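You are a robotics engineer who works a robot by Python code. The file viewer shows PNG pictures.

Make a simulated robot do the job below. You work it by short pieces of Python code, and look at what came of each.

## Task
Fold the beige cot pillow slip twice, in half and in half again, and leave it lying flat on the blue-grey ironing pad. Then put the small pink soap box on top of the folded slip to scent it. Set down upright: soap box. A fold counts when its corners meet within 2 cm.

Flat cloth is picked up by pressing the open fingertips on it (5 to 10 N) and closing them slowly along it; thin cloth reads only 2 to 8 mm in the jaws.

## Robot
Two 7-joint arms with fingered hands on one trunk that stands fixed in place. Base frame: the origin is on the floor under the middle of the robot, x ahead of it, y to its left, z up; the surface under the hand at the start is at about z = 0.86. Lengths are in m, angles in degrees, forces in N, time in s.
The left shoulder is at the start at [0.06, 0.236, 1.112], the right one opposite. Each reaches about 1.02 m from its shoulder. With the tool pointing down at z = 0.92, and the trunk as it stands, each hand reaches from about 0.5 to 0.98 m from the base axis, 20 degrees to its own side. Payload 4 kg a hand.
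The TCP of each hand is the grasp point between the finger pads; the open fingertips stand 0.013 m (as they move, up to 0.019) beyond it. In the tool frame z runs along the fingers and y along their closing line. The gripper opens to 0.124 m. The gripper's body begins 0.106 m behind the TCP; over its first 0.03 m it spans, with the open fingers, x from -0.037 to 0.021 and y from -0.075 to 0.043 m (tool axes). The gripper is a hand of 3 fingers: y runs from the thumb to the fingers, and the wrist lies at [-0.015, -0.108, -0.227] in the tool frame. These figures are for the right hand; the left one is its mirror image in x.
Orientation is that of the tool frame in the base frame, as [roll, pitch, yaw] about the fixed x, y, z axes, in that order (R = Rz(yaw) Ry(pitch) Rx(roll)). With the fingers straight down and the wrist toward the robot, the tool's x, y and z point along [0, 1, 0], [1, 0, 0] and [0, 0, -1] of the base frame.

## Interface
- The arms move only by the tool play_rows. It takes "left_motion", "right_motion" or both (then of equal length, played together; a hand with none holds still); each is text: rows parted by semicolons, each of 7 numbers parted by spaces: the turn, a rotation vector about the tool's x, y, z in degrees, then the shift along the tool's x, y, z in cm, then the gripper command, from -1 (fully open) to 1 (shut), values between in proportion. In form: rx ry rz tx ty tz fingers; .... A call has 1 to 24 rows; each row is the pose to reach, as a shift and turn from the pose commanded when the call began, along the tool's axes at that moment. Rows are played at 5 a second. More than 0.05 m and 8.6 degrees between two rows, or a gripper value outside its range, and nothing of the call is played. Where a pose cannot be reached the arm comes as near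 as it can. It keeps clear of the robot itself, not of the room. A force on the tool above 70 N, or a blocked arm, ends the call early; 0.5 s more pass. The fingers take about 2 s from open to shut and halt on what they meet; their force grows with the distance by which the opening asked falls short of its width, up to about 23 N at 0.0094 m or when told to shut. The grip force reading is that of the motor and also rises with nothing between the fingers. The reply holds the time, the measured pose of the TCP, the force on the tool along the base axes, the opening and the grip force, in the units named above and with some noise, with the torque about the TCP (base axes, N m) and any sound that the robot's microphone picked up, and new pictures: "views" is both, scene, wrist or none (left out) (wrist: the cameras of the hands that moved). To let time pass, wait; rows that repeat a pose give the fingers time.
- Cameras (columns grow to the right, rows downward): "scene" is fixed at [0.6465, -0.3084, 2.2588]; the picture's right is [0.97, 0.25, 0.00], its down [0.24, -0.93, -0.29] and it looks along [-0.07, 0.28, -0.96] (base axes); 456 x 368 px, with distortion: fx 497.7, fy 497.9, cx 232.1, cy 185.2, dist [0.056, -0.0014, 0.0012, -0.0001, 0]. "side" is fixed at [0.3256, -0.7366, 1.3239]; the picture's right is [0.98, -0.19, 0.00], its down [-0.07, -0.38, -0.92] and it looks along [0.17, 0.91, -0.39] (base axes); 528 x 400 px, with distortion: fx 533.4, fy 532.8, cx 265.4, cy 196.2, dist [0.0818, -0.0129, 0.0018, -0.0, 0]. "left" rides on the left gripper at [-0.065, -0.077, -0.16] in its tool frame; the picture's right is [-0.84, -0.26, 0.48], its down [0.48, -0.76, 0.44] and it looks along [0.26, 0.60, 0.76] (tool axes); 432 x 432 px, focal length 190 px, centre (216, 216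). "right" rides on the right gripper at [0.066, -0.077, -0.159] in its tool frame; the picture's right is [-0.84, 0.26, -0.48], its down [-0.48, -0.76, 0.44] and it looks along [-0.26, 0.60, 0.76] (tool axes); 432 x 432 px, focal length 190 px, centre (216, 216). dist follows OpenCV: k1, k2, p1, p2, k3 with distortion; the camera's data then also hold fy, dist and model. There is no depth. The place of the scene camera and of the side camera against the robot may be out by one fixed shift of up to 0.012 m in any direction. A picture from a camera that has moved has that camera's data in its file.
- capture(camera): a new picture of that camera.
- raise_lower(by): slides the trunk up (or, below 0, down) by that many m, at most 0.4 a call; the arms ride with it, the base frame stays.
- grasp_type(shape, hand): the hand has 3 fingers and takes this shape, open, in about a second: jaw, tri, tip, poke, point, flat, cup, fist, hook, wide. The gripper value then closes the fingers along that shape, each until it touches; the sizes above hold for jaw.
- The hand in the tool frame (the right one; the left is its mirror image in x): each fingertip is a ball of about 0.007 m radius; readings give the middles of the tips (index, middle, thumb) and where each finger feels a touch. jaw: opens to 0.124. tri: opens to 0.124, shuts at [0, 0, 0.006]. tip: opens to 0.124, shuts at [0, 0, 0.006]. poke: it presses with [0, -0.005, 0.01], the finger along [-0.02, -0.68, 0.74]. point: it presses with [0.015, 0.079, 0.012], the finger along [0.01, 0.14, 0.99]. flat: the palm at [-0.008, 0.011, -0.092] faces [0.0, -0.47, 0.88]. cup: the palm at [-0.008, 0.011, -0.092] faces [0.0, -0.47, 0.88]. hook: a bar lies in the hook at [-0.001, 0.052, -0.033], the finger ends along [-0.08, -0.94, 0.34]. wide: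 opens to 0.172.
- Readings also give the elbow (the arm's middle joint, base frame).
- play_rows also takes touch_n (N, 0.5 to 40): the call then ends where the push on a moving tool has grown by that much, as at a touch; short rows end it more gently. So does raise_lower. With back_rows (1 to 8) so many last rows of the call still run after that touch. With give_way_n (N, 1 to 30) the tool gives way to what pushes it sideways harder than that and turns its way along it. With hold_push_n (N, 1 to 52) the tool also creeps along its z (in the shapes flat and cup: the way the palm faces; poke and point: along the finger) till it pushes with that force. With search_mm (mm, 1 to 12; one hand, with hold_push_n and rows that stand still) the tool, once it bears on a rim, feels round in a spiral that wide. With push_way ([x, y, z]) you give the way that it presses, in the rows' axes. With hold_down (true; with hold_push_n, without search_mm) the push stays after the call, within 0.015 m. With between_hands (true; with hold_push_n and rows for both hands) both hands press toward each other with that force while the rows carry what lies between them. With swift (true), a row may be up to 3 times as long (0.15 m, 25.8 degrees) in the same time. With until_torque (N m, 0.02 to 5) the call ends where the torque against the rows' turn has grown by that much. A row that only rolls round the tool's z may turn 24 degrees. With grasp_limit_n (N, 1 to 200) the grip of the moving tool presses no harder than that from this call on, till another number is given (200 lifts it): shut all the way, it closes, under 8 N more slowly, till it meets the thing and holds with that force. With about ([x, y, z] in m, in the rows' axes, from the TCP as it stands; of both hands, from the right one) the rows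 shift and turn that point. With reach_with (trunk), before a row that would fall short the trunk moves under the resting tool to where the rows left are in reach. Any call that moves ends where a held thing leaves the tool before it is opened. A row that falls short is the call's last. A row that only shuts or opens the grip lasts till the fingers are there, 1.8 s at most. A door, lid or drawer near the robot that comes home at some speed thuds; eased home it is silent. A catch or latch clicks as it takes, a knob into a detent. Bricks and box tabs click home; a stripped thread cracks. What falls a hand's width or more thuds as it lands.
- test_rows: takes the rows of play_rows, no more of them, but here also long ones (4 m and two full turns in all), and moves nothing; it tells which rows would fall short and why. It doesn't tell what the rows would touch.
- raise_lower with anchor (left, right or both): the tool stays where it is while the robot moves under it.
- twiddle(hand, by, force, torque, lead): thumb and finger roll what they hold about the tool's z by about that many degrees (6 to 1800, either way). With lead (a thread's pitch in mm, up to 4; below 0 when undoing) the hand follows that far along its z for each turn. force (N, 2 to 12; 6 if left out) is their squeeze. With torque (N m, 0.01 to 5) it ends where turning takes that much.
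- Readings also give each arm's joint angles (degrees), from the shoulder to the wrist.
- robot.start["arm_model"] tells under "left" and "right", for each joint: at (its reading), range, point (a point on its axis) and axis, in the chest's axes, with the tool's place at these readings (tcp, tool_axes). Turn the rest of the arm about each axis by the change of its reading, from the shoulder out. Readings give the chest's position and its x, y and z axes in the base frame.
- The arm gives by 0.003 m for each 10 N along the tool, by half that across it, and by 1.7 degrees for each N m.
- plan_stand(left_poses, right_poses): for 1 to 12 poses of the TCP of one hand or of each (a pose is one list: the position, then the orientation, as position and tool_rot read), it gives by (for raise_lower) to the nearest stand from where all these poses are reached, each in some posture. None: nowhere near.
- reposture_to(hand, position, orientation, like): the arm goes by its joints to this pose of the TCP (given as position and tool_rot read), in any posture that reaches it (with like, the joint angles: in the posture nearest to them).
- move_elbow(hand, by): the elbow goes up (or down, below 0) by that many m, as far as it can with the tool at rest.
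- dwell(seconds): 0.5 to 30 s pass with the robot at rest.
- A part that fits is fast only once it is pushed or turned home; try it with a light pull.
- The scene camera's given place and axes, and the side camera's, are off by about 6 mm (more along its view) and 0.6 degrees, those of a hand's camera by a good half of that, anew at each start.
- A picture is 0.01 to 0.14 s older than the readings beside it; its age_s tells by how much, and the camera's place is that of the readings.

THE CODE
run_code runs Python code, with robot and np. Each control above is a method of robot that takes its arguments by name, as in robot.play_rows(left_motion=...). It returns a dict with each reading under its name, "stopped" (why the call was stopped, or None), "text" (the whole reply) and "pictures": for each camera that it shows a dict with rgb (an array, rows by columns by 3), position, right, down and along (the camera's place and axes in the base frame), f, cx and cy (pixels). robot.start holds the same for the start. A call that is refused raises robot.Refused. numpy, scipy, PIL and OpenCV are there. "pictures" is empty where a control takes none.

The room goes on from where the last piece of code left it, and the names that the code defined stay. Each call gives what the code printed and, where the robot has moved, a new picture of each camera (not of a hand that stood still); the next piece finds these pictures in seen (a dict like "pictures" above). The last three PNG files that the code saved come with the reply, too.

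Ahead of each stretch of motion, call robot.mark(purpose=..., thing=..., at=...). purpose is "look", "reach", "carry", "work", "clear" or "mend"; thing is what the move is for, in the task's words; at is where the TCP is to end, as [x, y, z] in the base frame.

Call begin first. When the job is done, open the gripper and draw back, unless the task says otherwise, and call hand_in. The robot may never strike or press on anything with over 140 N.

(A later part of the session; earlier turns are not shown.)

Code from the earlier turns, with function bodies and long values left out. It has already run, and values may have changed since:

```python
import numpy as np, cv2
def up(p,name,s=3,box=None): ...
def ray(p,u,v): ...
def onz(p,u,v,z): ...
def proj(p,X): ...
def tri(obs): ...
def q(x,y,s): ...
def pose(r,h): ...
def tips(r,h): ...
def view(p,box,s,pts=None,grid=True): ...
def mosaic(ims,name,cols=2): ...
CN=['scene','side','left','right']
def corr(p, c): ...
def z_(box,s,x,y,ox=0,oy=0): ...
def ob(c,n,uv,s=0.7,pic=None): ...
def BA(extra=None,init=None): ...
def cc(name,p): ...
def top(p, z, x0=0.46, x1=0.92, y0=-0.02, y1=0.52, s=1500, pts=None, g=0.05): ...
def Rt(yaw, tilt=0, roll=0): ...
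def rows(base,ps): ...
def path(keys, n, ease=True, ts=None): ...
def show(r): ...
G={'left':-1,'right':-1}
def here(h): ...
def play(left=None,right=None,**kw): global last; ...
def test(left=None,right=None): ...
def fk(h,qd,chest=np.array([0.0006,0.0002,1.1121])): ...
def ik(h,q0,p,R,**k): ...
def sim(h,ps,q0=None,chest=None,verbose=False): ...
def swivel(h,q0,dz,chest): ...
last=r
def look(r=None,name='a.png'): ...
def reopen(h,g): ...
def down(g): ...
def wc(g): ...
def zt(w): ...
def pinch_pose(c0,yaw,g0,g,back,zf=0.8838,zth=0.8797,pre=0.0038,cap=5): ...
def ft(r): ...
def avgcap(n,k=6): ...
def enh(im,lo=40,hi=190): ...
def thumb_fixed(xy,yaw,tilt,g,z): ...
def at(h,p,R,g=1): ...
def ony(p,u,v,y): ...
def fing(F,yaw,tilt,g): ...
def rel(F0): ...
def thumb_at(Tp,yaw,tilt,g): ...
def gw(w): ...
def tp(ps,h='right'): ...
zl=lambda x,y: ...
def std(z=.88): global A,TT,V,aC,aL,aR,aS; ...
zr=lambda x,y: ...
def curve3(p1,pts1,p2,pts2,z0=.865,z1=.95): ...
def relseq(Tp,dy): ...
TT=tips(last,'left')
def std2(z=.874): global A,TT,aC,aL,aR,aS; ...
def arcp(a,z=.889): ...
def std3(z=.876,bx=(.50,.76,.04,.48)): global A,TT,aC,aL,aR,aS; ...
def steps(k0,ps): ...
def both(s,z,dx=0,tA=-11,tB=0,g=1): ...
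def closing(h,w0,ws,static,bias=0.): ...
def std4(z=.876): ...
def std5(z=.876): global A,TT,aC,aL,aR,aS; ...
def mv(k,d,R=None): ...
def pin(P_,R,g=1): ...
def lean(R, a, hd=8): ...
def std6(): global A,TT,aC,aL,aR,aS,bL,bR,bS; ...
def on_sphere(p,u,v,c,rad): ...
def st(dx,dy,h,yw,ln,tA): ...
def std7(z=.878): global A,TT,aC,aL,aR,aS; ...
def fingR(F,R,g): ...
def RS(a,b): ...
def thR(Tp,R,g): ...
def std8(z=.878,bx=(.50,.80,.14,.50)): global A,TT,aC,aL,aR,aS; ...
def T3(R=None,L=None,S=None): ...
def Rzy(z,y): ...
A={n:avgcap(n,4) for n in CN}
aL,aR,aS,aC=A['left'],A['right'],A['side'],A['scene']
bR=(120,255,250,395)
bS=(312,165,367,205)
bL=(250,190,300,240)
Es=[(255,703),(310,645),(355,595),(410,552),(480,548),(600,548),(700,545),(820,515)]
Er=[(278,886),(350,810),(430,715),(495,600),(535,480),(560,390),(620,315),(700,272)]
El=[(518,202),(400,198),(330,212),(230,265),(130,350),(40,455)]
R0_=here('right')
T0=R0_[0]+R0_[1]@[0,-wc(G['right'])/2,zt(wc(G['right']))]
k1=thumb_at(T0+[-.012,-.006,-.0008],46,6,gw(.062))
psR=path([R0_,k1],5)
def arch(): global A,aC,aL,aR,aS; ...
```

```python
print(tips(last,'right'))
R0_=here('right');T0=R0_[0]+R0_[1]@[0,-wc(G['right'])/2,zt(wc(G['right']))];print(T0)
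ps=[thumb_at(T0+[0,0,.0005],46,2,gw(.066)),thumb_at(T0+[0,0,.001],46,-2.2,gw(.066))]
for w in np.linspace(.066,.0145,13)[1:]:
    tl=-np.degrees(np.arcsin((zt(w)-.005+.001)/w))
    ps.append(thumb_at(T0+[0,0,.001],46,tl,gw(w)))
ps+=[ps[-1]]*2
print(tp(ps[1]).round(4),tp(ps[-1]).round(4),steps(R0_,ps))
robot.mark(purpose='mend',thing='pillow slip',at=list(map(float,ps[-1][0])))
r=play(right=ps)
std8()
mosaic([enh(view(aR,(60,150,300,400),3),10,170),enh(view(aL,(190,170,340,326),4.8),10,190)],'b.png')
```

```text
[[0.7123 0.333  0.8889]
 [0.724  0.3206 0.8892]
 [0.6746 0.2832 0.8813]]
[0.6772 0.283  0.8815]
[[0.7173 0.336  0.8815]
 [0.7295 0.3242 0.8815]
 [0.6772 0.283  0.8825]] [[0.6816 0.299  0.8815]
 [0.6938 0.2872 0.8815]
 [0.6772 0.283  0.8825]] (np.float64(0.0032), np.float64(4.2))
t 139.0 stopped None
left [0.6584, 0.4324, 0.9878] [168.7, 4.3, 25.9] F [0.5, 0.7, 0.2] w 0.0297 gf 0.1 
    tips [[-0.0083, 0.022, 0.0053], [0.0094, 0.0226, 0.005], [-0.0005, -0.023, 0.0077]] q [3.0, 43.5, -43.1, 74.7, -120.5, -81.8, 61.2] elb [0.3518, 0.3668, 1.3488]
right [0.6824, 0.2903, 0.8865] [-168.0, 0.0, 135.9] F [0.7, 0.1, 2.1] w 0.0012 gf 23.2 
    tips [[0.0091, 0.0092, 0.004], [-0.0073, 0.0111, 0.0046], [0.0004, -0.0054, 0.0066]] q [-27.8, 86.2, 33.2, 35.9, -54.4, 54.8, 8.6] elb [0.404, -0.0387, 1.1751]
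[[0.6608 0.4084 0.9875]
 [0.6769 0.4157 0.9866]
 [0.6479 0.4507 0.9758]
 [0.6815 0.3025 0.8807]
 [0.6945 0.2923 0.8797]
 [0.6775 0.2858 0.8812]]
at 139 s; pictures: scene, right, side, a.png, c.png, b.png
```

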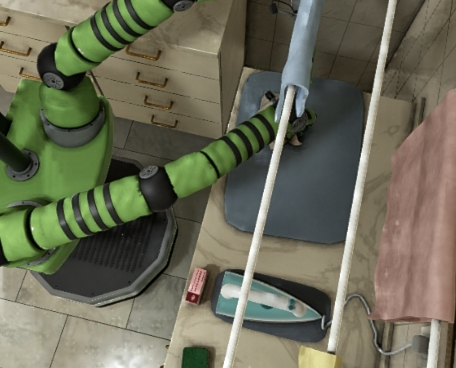

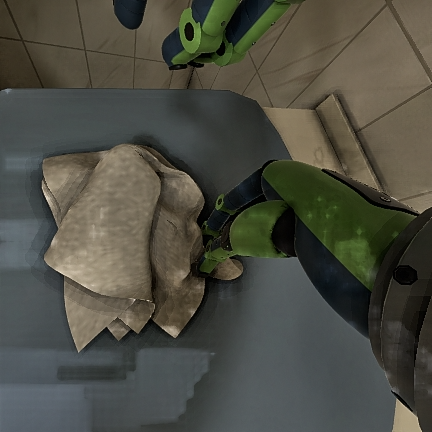

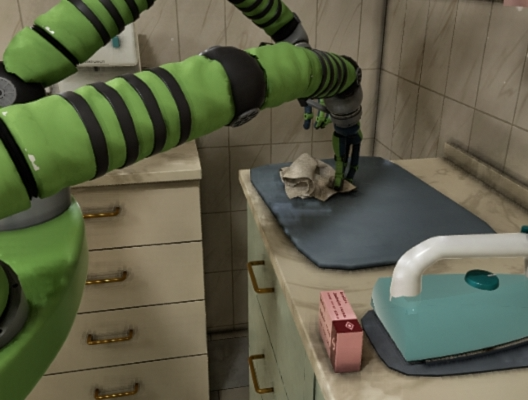

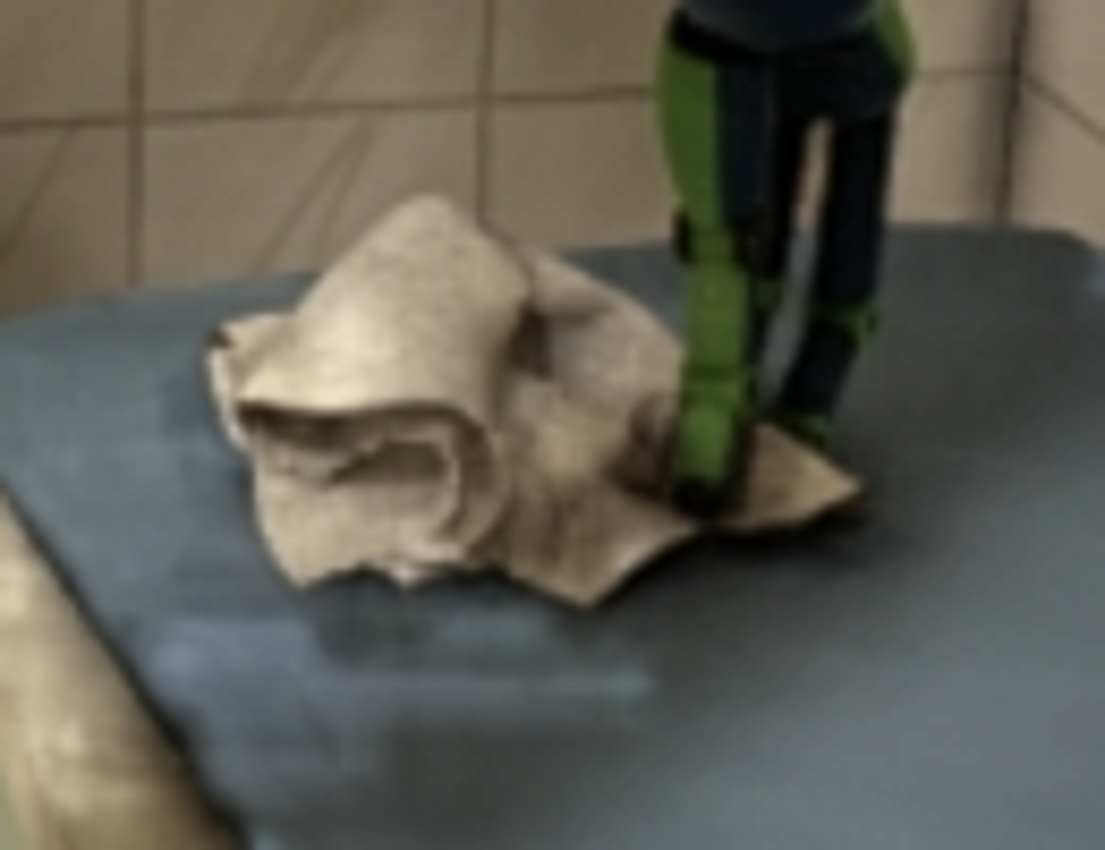

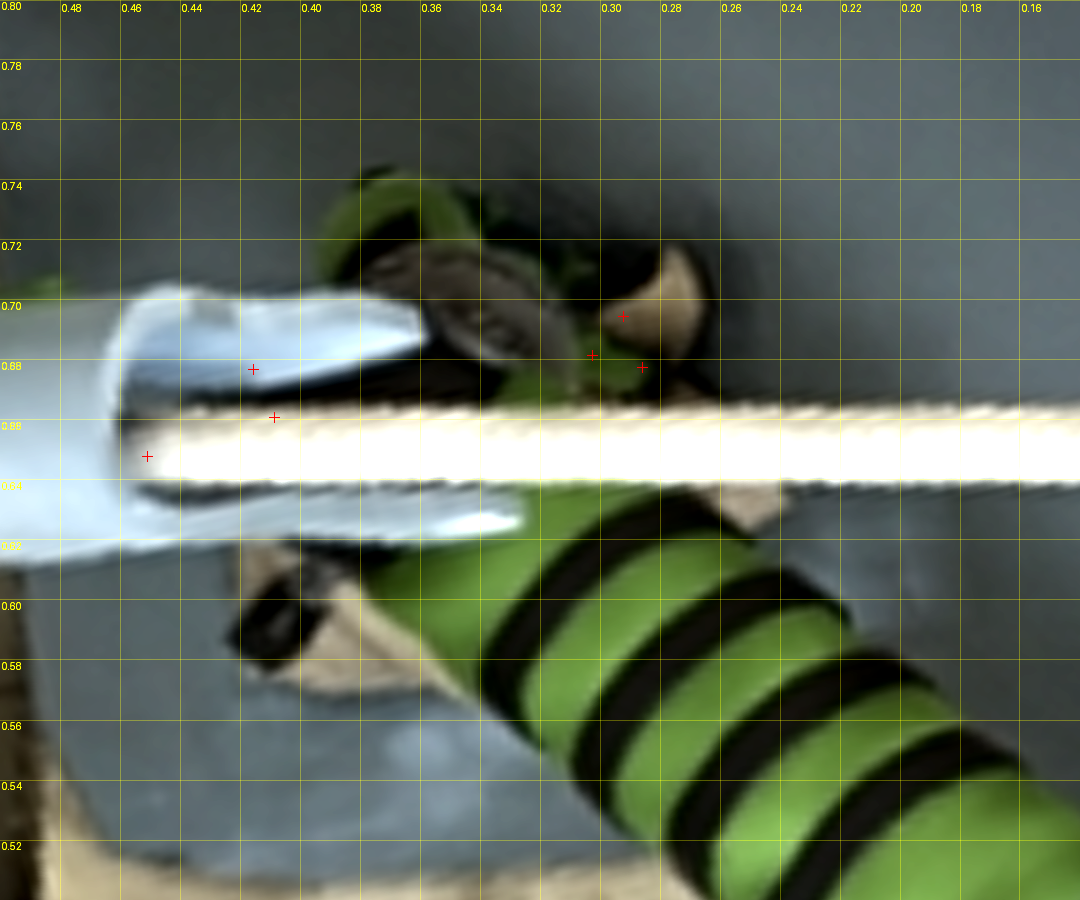

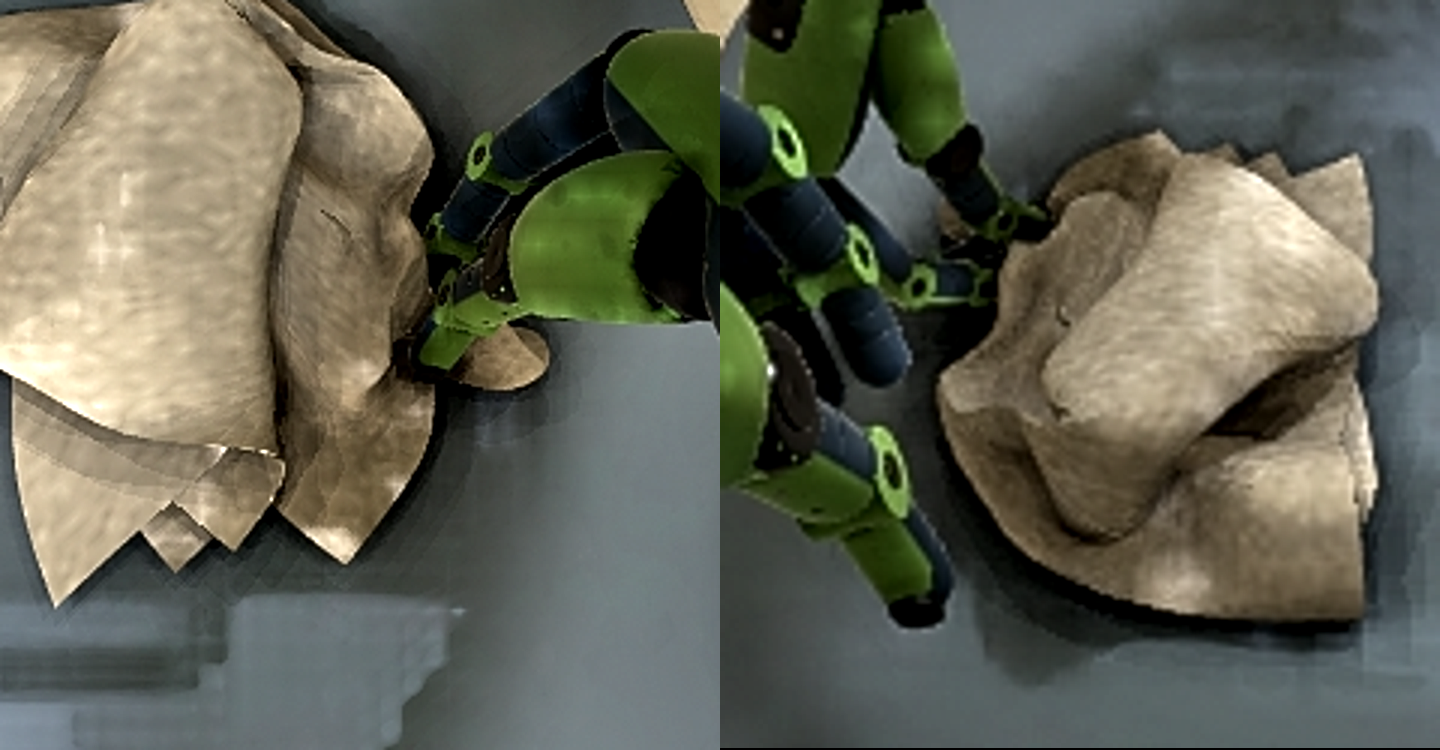

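```python
R0_=here('right')
k1=(R0_[0]+[0,-.012,.05],Rt(42,-6),1)
k2=(np.array([.675,.215,1.03]),Rt(24,8),1)
k3=(np.array([.67,.18,1.115]),Rt(8,20),1)
psR=path([R0_,k1,k2,k3],15)
print(steps(R0_,psR));test(right=psR)
robot.mark(purpose='mend',thing='pillow slip',at=list(map(float,k3[0])))
r=play(right=psR)
def std9(bs=(245,30,425,260),s=4.5):
    global A,aL,aR,aS,aC,TT,bS,sS
    A={n:avgcap(n,3) for n in CN};aL,aR,aS,aC=A['left'],A['right'],A['side'],A['scene']
    TT=np.vstack([tips(last,'left'),tips(last,'right')]);print(TT);bS=bs;sS=s
    enh(view(aS,bs,s),0,200).save('a.png')
    mosaic([enh(view(aR,(0,0,432,432),1.8),10,170),enh(view(aL,(0,0,432,432),1.8),10,190)],'b.png')
    enh(view(aC,(200,60,350,240),5.5),10,200).save('c.png')
std9()
```

```text
(np.float64(0.0234), np.float64(4.7))
every row is in reach
right fingertips at the last pose, as now bent (base frame): [[0.678, 0.191, 1.113], [0.683, 0.174, 1.113], [0.666, 0.18, 1.105]]
t 142.5 stopped None
left [0.6587, 0.4325, 0.9878] [168.7, 4.3, 25.9] F [0.1, 0.1, -0.6] w 0.0297 gf 0.0 
    tips [[-0.0083, 0.022, 0.0053], [0.0094, 0.0226, 0.005], [-0.0005, -0.023, 0.0077]] q [3.2, 43.7, -43.0, 74.4, -120.4, -81.9, 61.2] elb [0.3526, 0.3687, 1.3467]
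right [0.67, 0.1827, 1.1146] [160.0, 0.0, 98.1] F [-0.5, 0.2, -0.3] w 0.0018 gf 22.9 
    tips [[0.0056, 0.009, 0.0051], [-0.009, 0.0114, 0.0047], [-0.0023, -0.0067, 0.0065]] q [-41.1, 43.0, 4.1, 89.9, -88.9, 41.1, 94.6] elb [0.2843, -0.1396, 1.4275]
[[0.6611 0.4085 0.9875]
 [0.6772 0.4158 0.9866]
 [0.6482 0.4508 0.9758]
 [0.6793 0.1897 1.1129]
 [0.6835 0.1755 1.1141]
 [0.6663 0.1798 1.1062]]
at 143 s; pictures: scene, right, side, a.png, b.png, c.png
```

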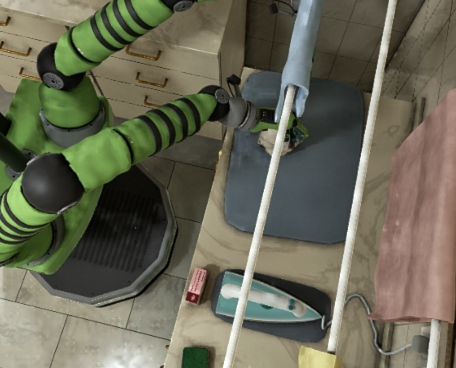

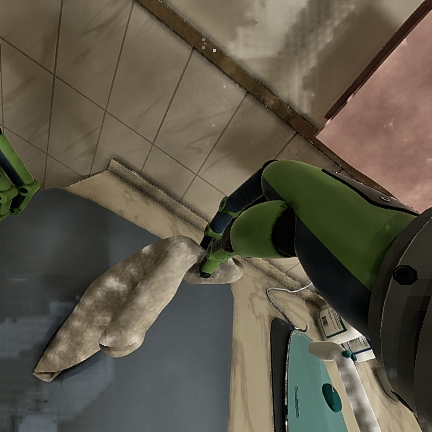

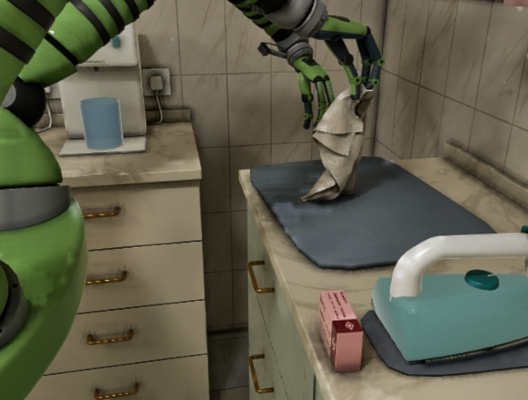

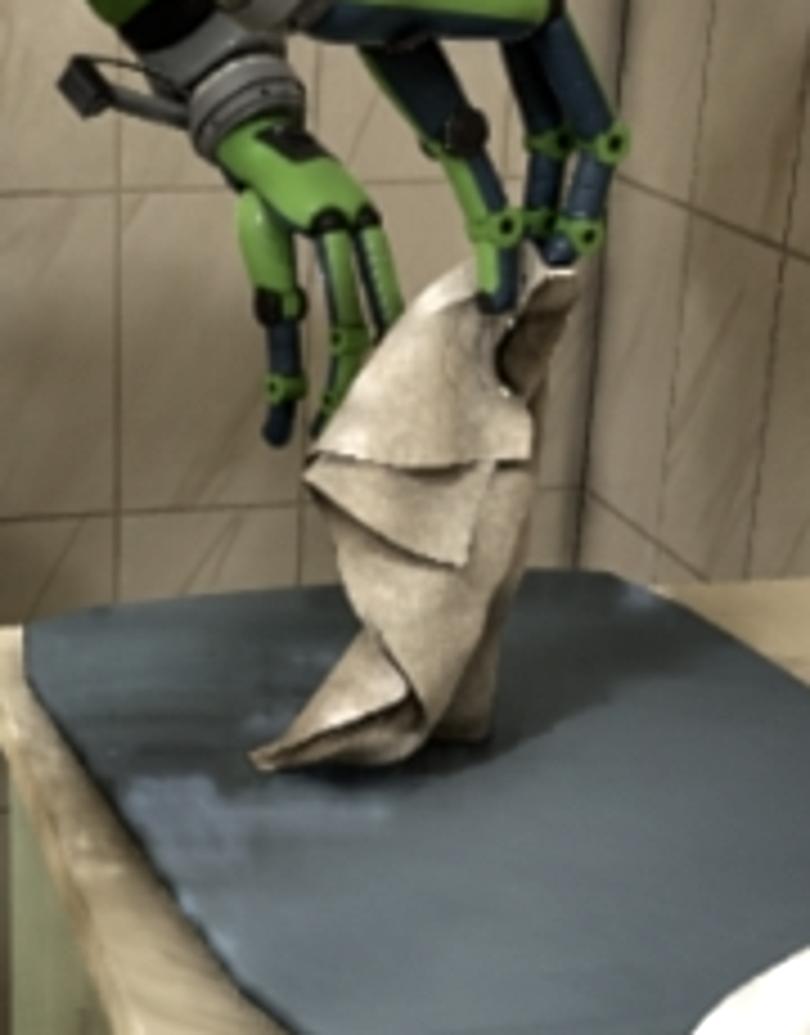

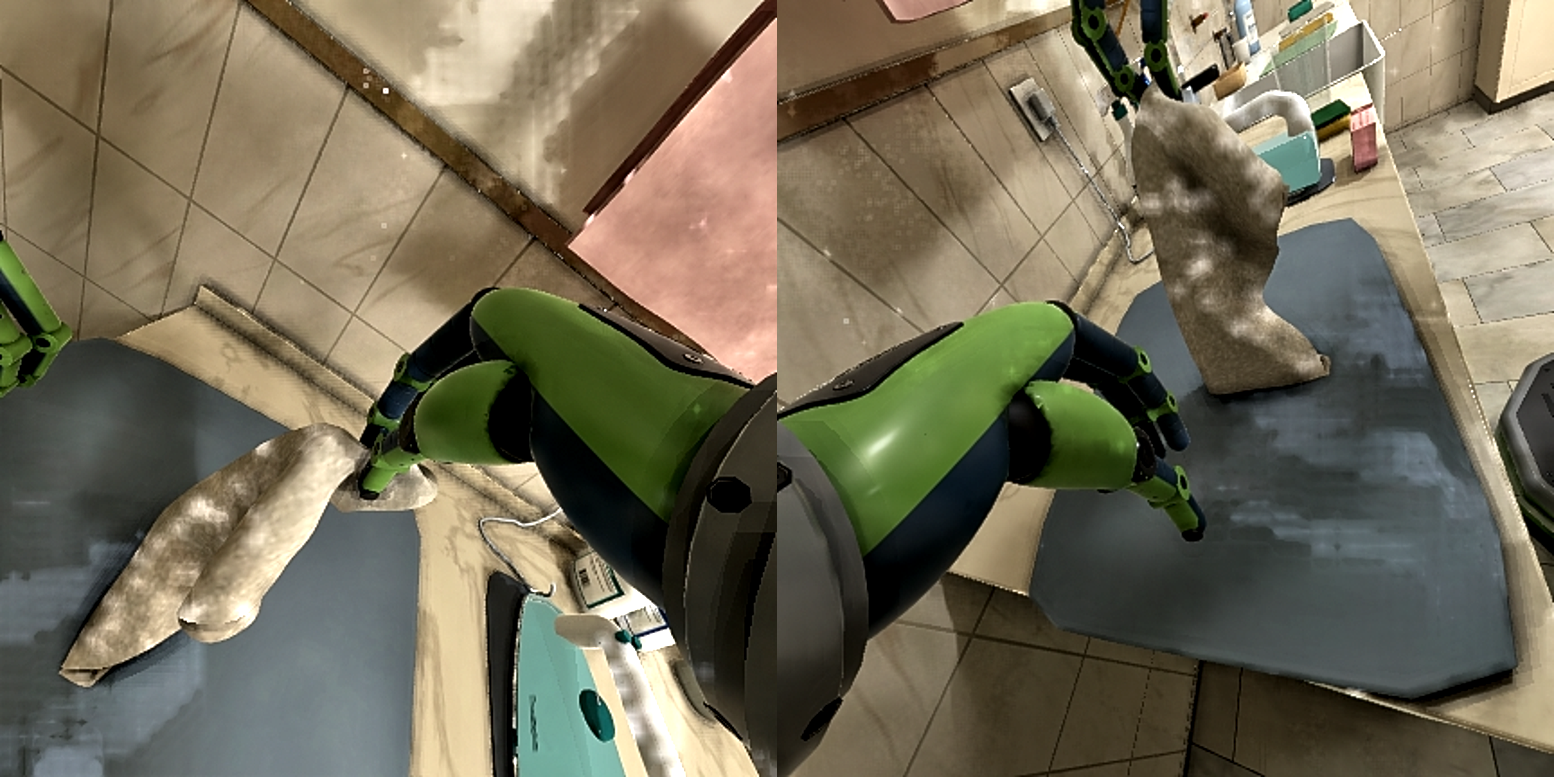

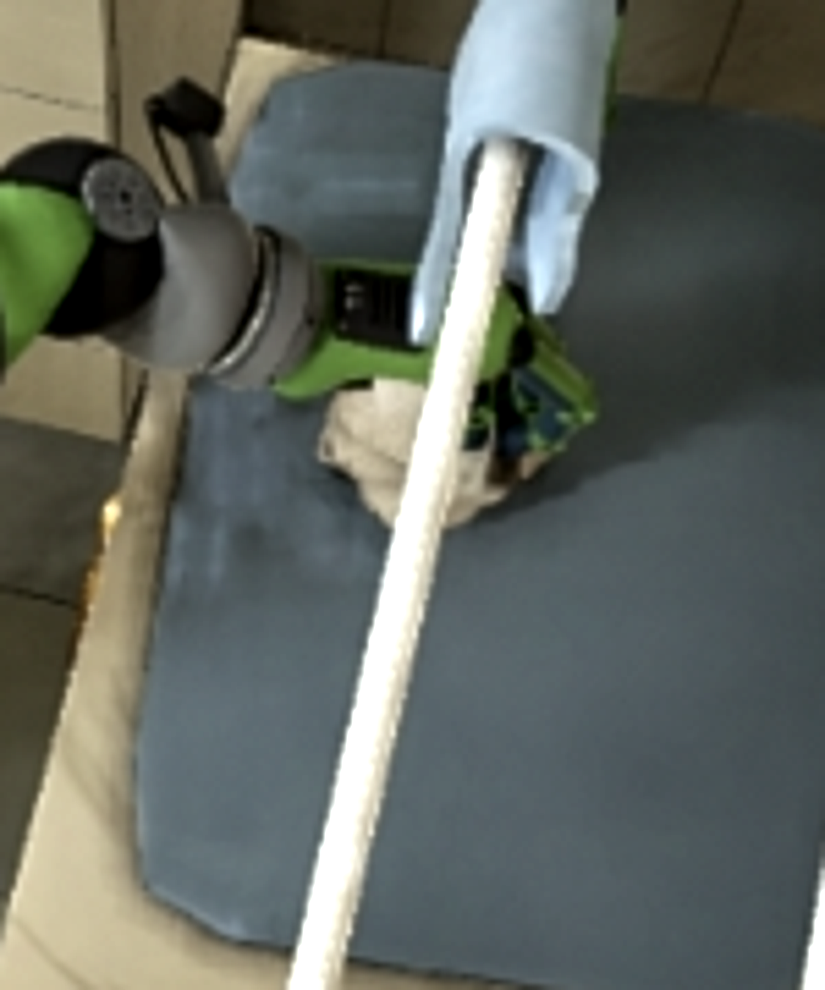

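```python
A={n:avgcap(n,4) for n in CN};aL,aR,aS,aC=A['left'],A['right'],A['side'],A['scene']
bS=(290,75,390,210);bR=(20,220,250,400);bL=(185,35,320,230)
enh(view(aS,bS,8),0,200).save('a.png');enh(view(aR,bR,5),5,170).save('b.png');enh(view(aL,bL,5),5,170).save('c.png')
```

```text
at 143 s; pictures: a.png, b.png, c.png
```

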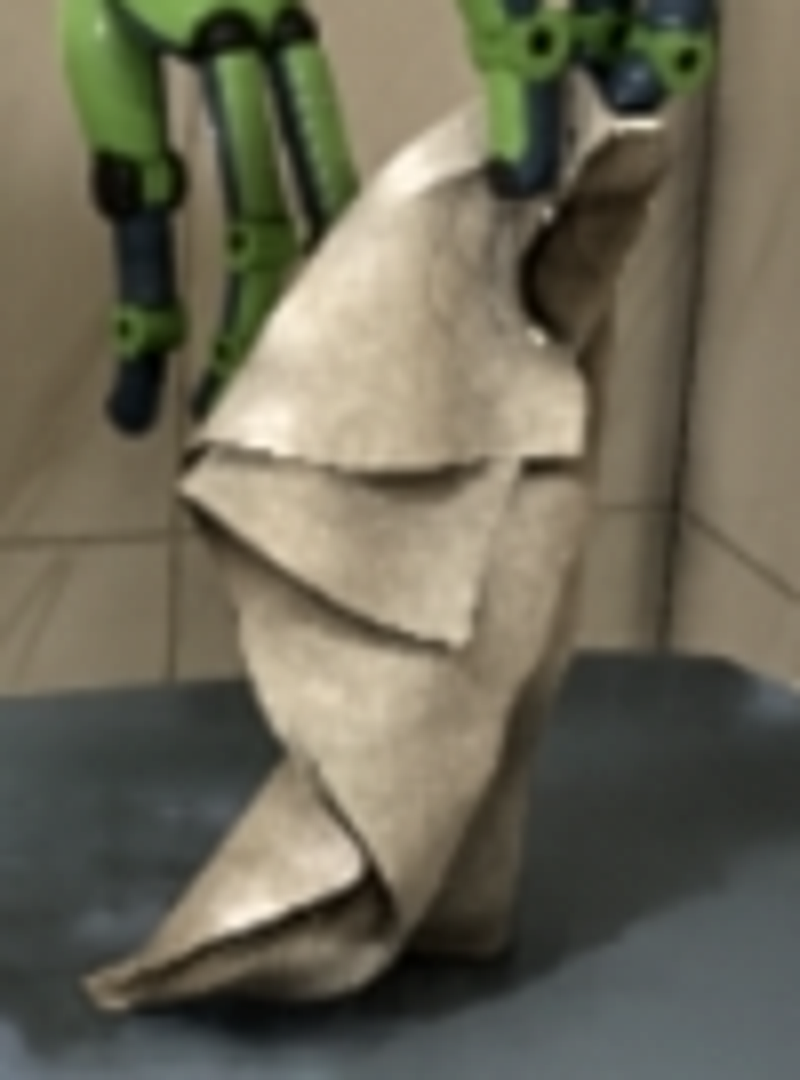

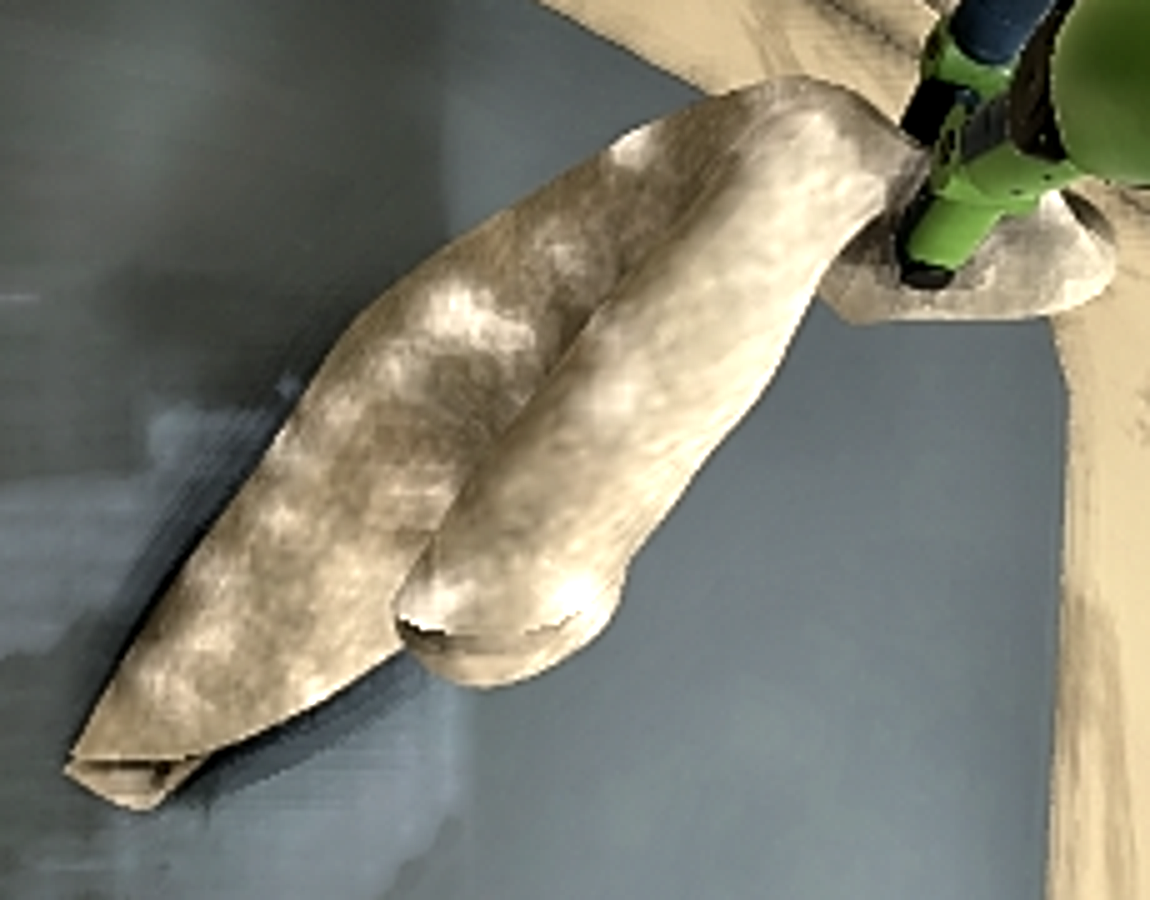

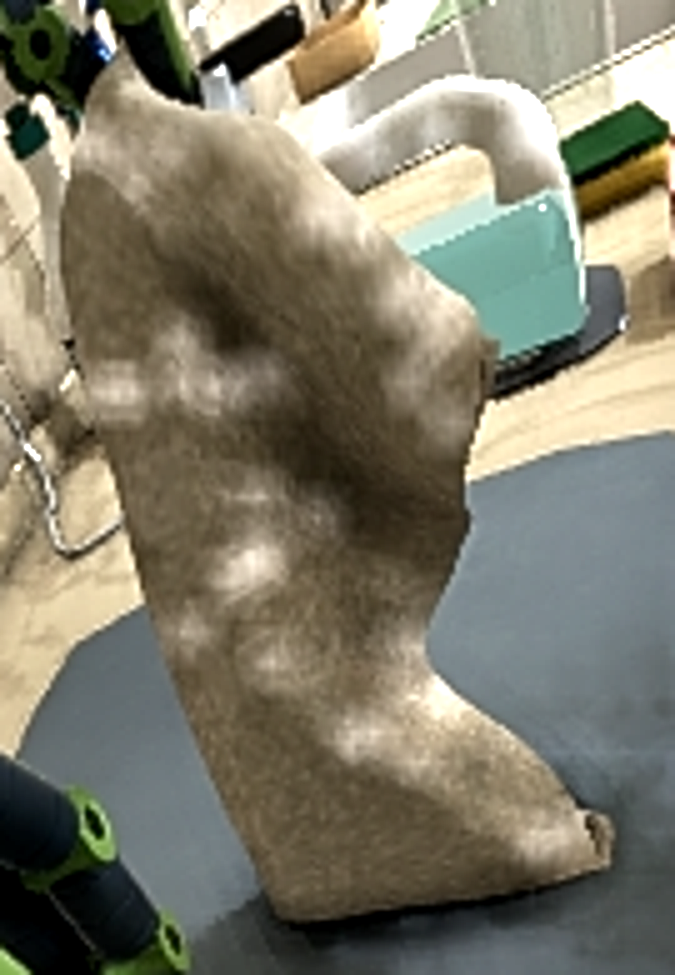

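```python
R0_=here('right');L0=here('left')
kR1=(np.array([.645,.15,1.185]),Rt(40,20),1)
kR2=(np.array([.62,.115,1.22]),Rt(112,20),1)
psR=path([R0_,kR1,kR2],20,ts=[0,.35,1])
kL=(np.array([.65,.26,1.125]),Rt(15,0,-55),gw(.045))
psL=path([L0,(np.array([.66,.37,1.07]),Rt(-25,5,-28),gw(.045)),kL],20,ts=[0,.5,1])
print(steps(R0_,psR),steps(L0,psL));test(left=psL,right=psR)
for h,ps in(('right',psR),('left',psL)):
    o=sim(h,ps)
    for i in(4,9,14,19):print(h,np.round(o[i][0]),o[i][1].round(2),o[i][2].round(2))
```

```text
(np.float64(0.0126), np.float64(7.4)) (np.float64(0.015), np.float64(6.3))
every row is in reach
left fingertips at the last pose, as now bent (base frame): [[0.672, 0.256, 1.127], [0.67, 0.265, 1.113], [0.628, 0.246, 1.118]]
right fingertips at the last pose, as now bent (base frame): [[0.61, 0.123, 1.217], [0.624, 0.13, 1.218], [0.623, 0.113, 1.21]]
right [-33.  35.   9.  94. -84.  26.  75.] [ 0.27 -0.2   1.45] [0.5  0.07 1.34]
right [  3.  40.  52.  91. -48.  26.   4.] [ 0.33 -0.32  1.39] [ 0.55 -0.02  1.37]
right [ 11.  60.  77.  71. -34.  59. -41.] [ 0.41 -0.33  1.28] [ 0.64 -0.06  1.39]
right [  3.  68.  81.  52. -30.  83. -59.] [ 0.43 -0.26  1.25] [ 0.7  -0.04  1.4 ]
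left [  -0.   41.  -45.   76. -118.  -80.   78.] [0.34 0.36 1.37] [0.61 0.57 1.22]
left [  -9.   37.  -50.   83. -115.  -73.  104.] [0.32 0.33 1.4 ] [0.6  0.53 1.25]
left [ -18.   27.  -51.  101. -102.  -58.  118.] [0.26 0.32 1.45] [0.54 0.48 1.25]
left [-26.  20. -51. 113. -90. -44. 121.] [0.22 0.32 1.47] [0.5  0.42 1.24]
at 143 s; pictures: scene, side
```

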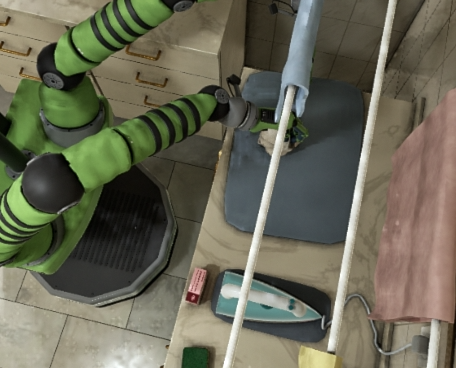

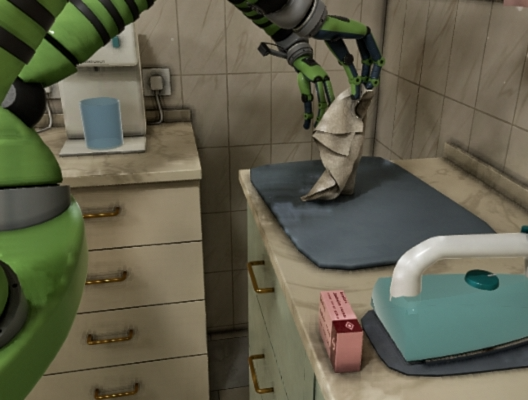

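```python
robot.mark(purpose='mend',thing='pillow slip',at=list(map(float,kR2[0])))
r=play(left=psL,right=psR)
std9((255,10,415,240),4.6)
```

```text
t 147.8 stopped None
left [0.6471, 0.2582, 1.1234] [-180.0, 55.0, 104.6] F [1.0, -0.1, -0.2] w 0.0297 gf 0.1 
    tips [[-0.0083, 0.022, 0.0053], [0.0094, 0.0226, 0.005], [-0.0005, -0.023, 0.0077]] q [-25.9, 19.0, -50.1, 113.6, -91.1, -43.7, 121.4] elb [0.211, 0.3224, 1.4676]
right [0.6203, 0.1161, 1.2181] [159.8, 0.0, -158.1] F [0.1, 0.5, 0.1] w 0.0004 gf 22.7 
    tips [[0.0081, 0.0081, 0.0049], [-0.0076, 0.0104, 0.0059], [-0.0036, -0.0059, 0.0069]] q [2.8, 67.2, 79.9, 52.7, -29.0, 82.7, -59.4] elb [0.4334, -0.2661, 1.2551]
[[0.6707 0.2549 1.1272]
 [0.6686 0.2652 1.1128]
 [0.6265 0.246  1.1194]
 [0.6093 0.1217 1.2163]
 [0.623  0.1299 1.2162]
 [0.6248 0.1145 1.2096]]
at 149 s; pictures: scene, right, left, side, a.png, b.png, c.png
```

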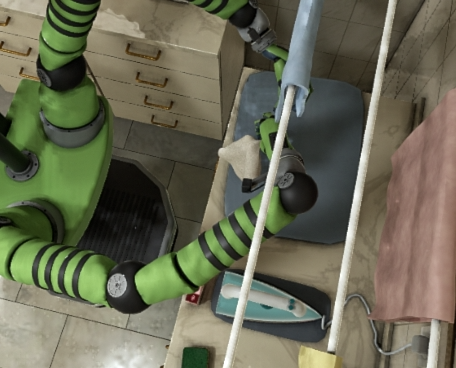

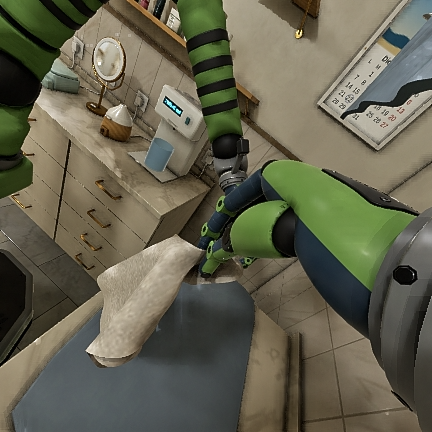

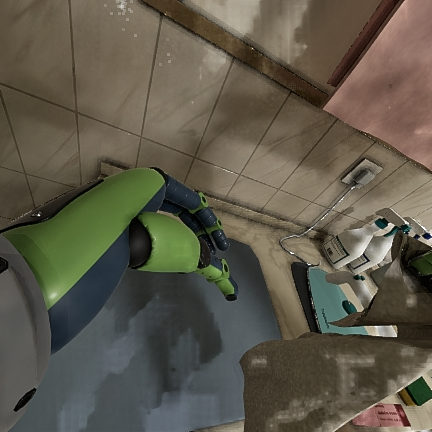

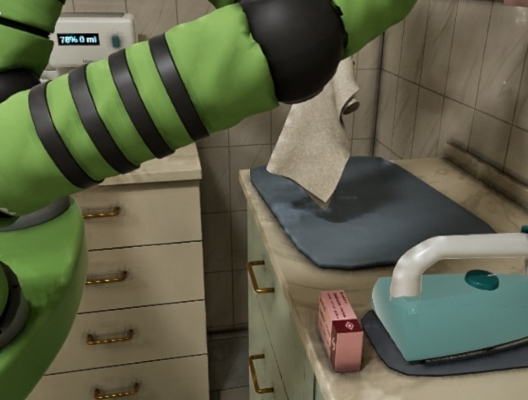

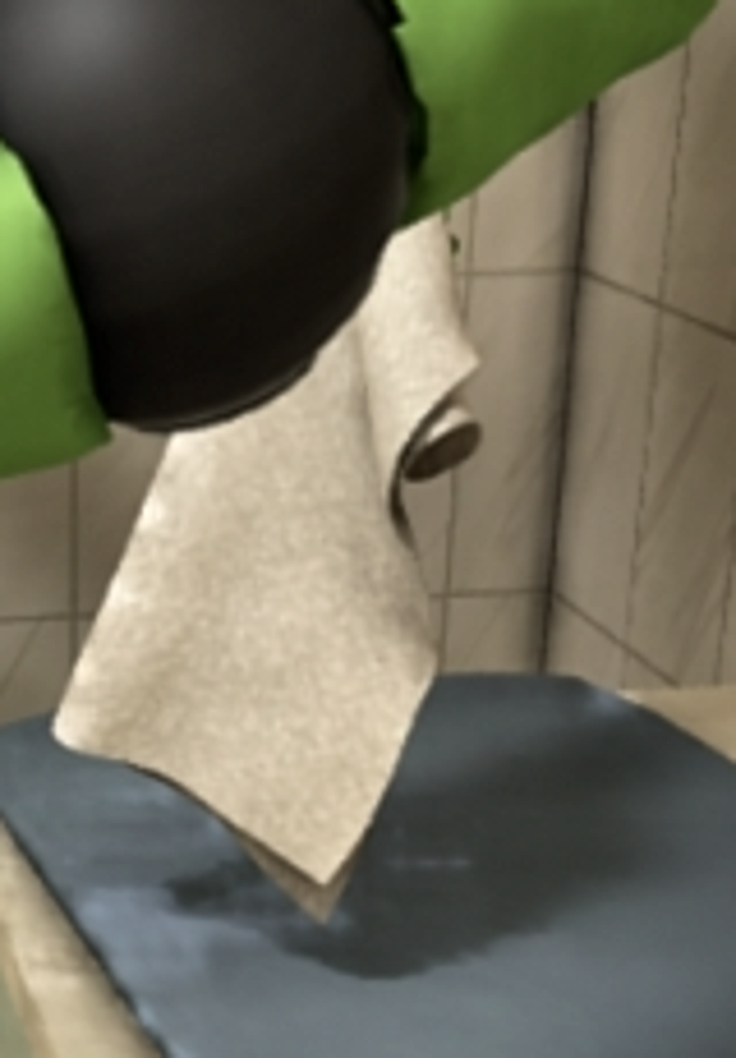

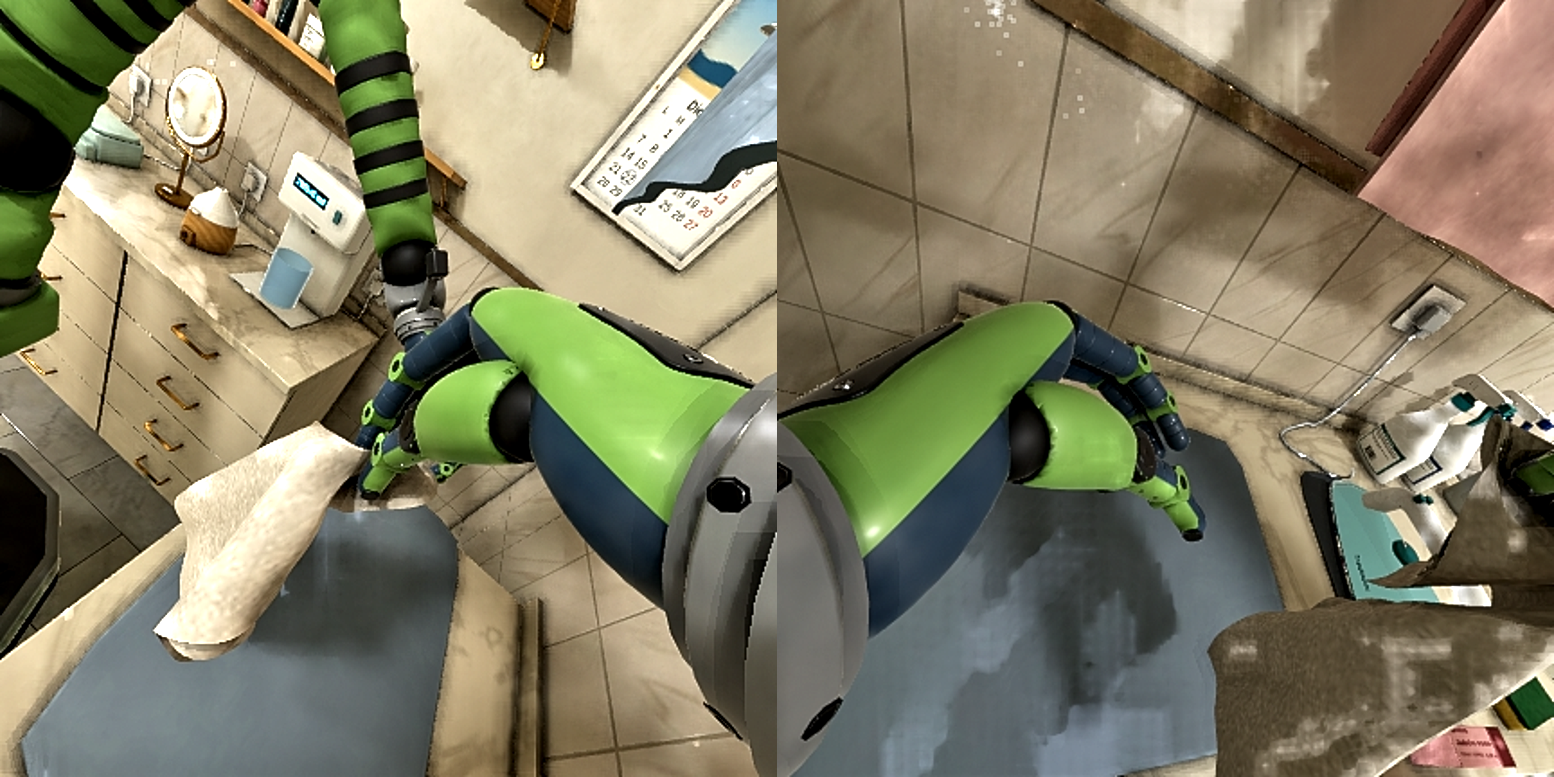

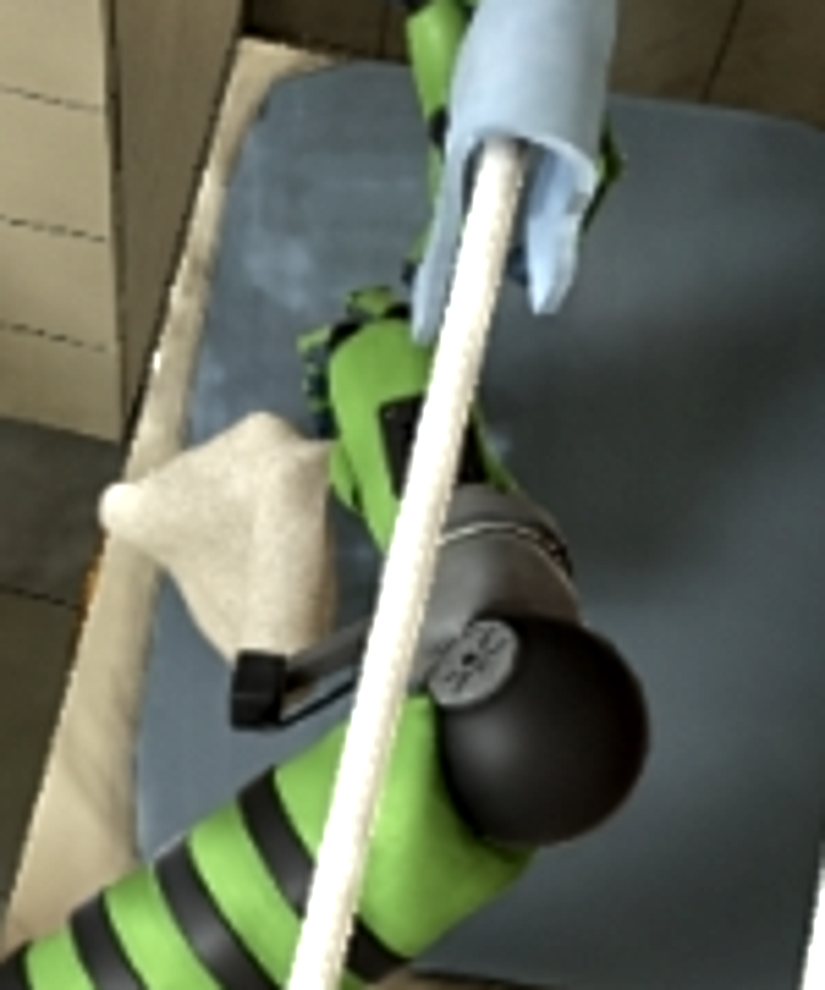

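```python
A={n:avgcap(n,4) for n in CN};aL,aR,aS,aC=A['left'],A['right'],A['side'],A['scene']
bS=(260,90,365,220);bC=(210,125,275,195)
enh(view(aS,bS,8),0,200).save('a.png');enh(view(aC,bC,13),10,210).save('b.png');enh(view(aR,(70,225,250,380),6),5,190).save('c.png')
RC=tri([(aS,*z_((255,10,415,240),4.6,55,735)),(aC,*z_((200,60,350,240),5.5,105,505))]);print(RC)
for uv in((325,883),(325,922),(435,680)):
    print(uv,[ony(aS,*z_((255,10,415,240),4.6,*uv),y).round(3) for y in(.06,.09,.12,.15)])
```

```text
(array([0.497 , 0.1559, 0.9811]), [0.0008, 0.0008])
(325, 883) [array([0.58 , 0.06 , 0.952]), array([0.59 , 0.09 , 0.938]), array([0.599, 0.12 , 0.924]), array([0.608, 0.15 , 0.911])]
(325, 922) [array([0.581, 0.06 , 0.936]), array([0.59 , 0.09 , 0.921]), array([0.6  , 0.12 , 0.907]), array([0.609, 0.15 , 0.893])]
(435, 680) [array([0.618, 0.06 , 1.029]), array([0.629, 0.09 , 1.018]), array([0.64 , 0.12 , 1.007]), array([0.65 , 0.15 , 0.996])]
at 149 s; pictures: a.png, b.png, c.png
```

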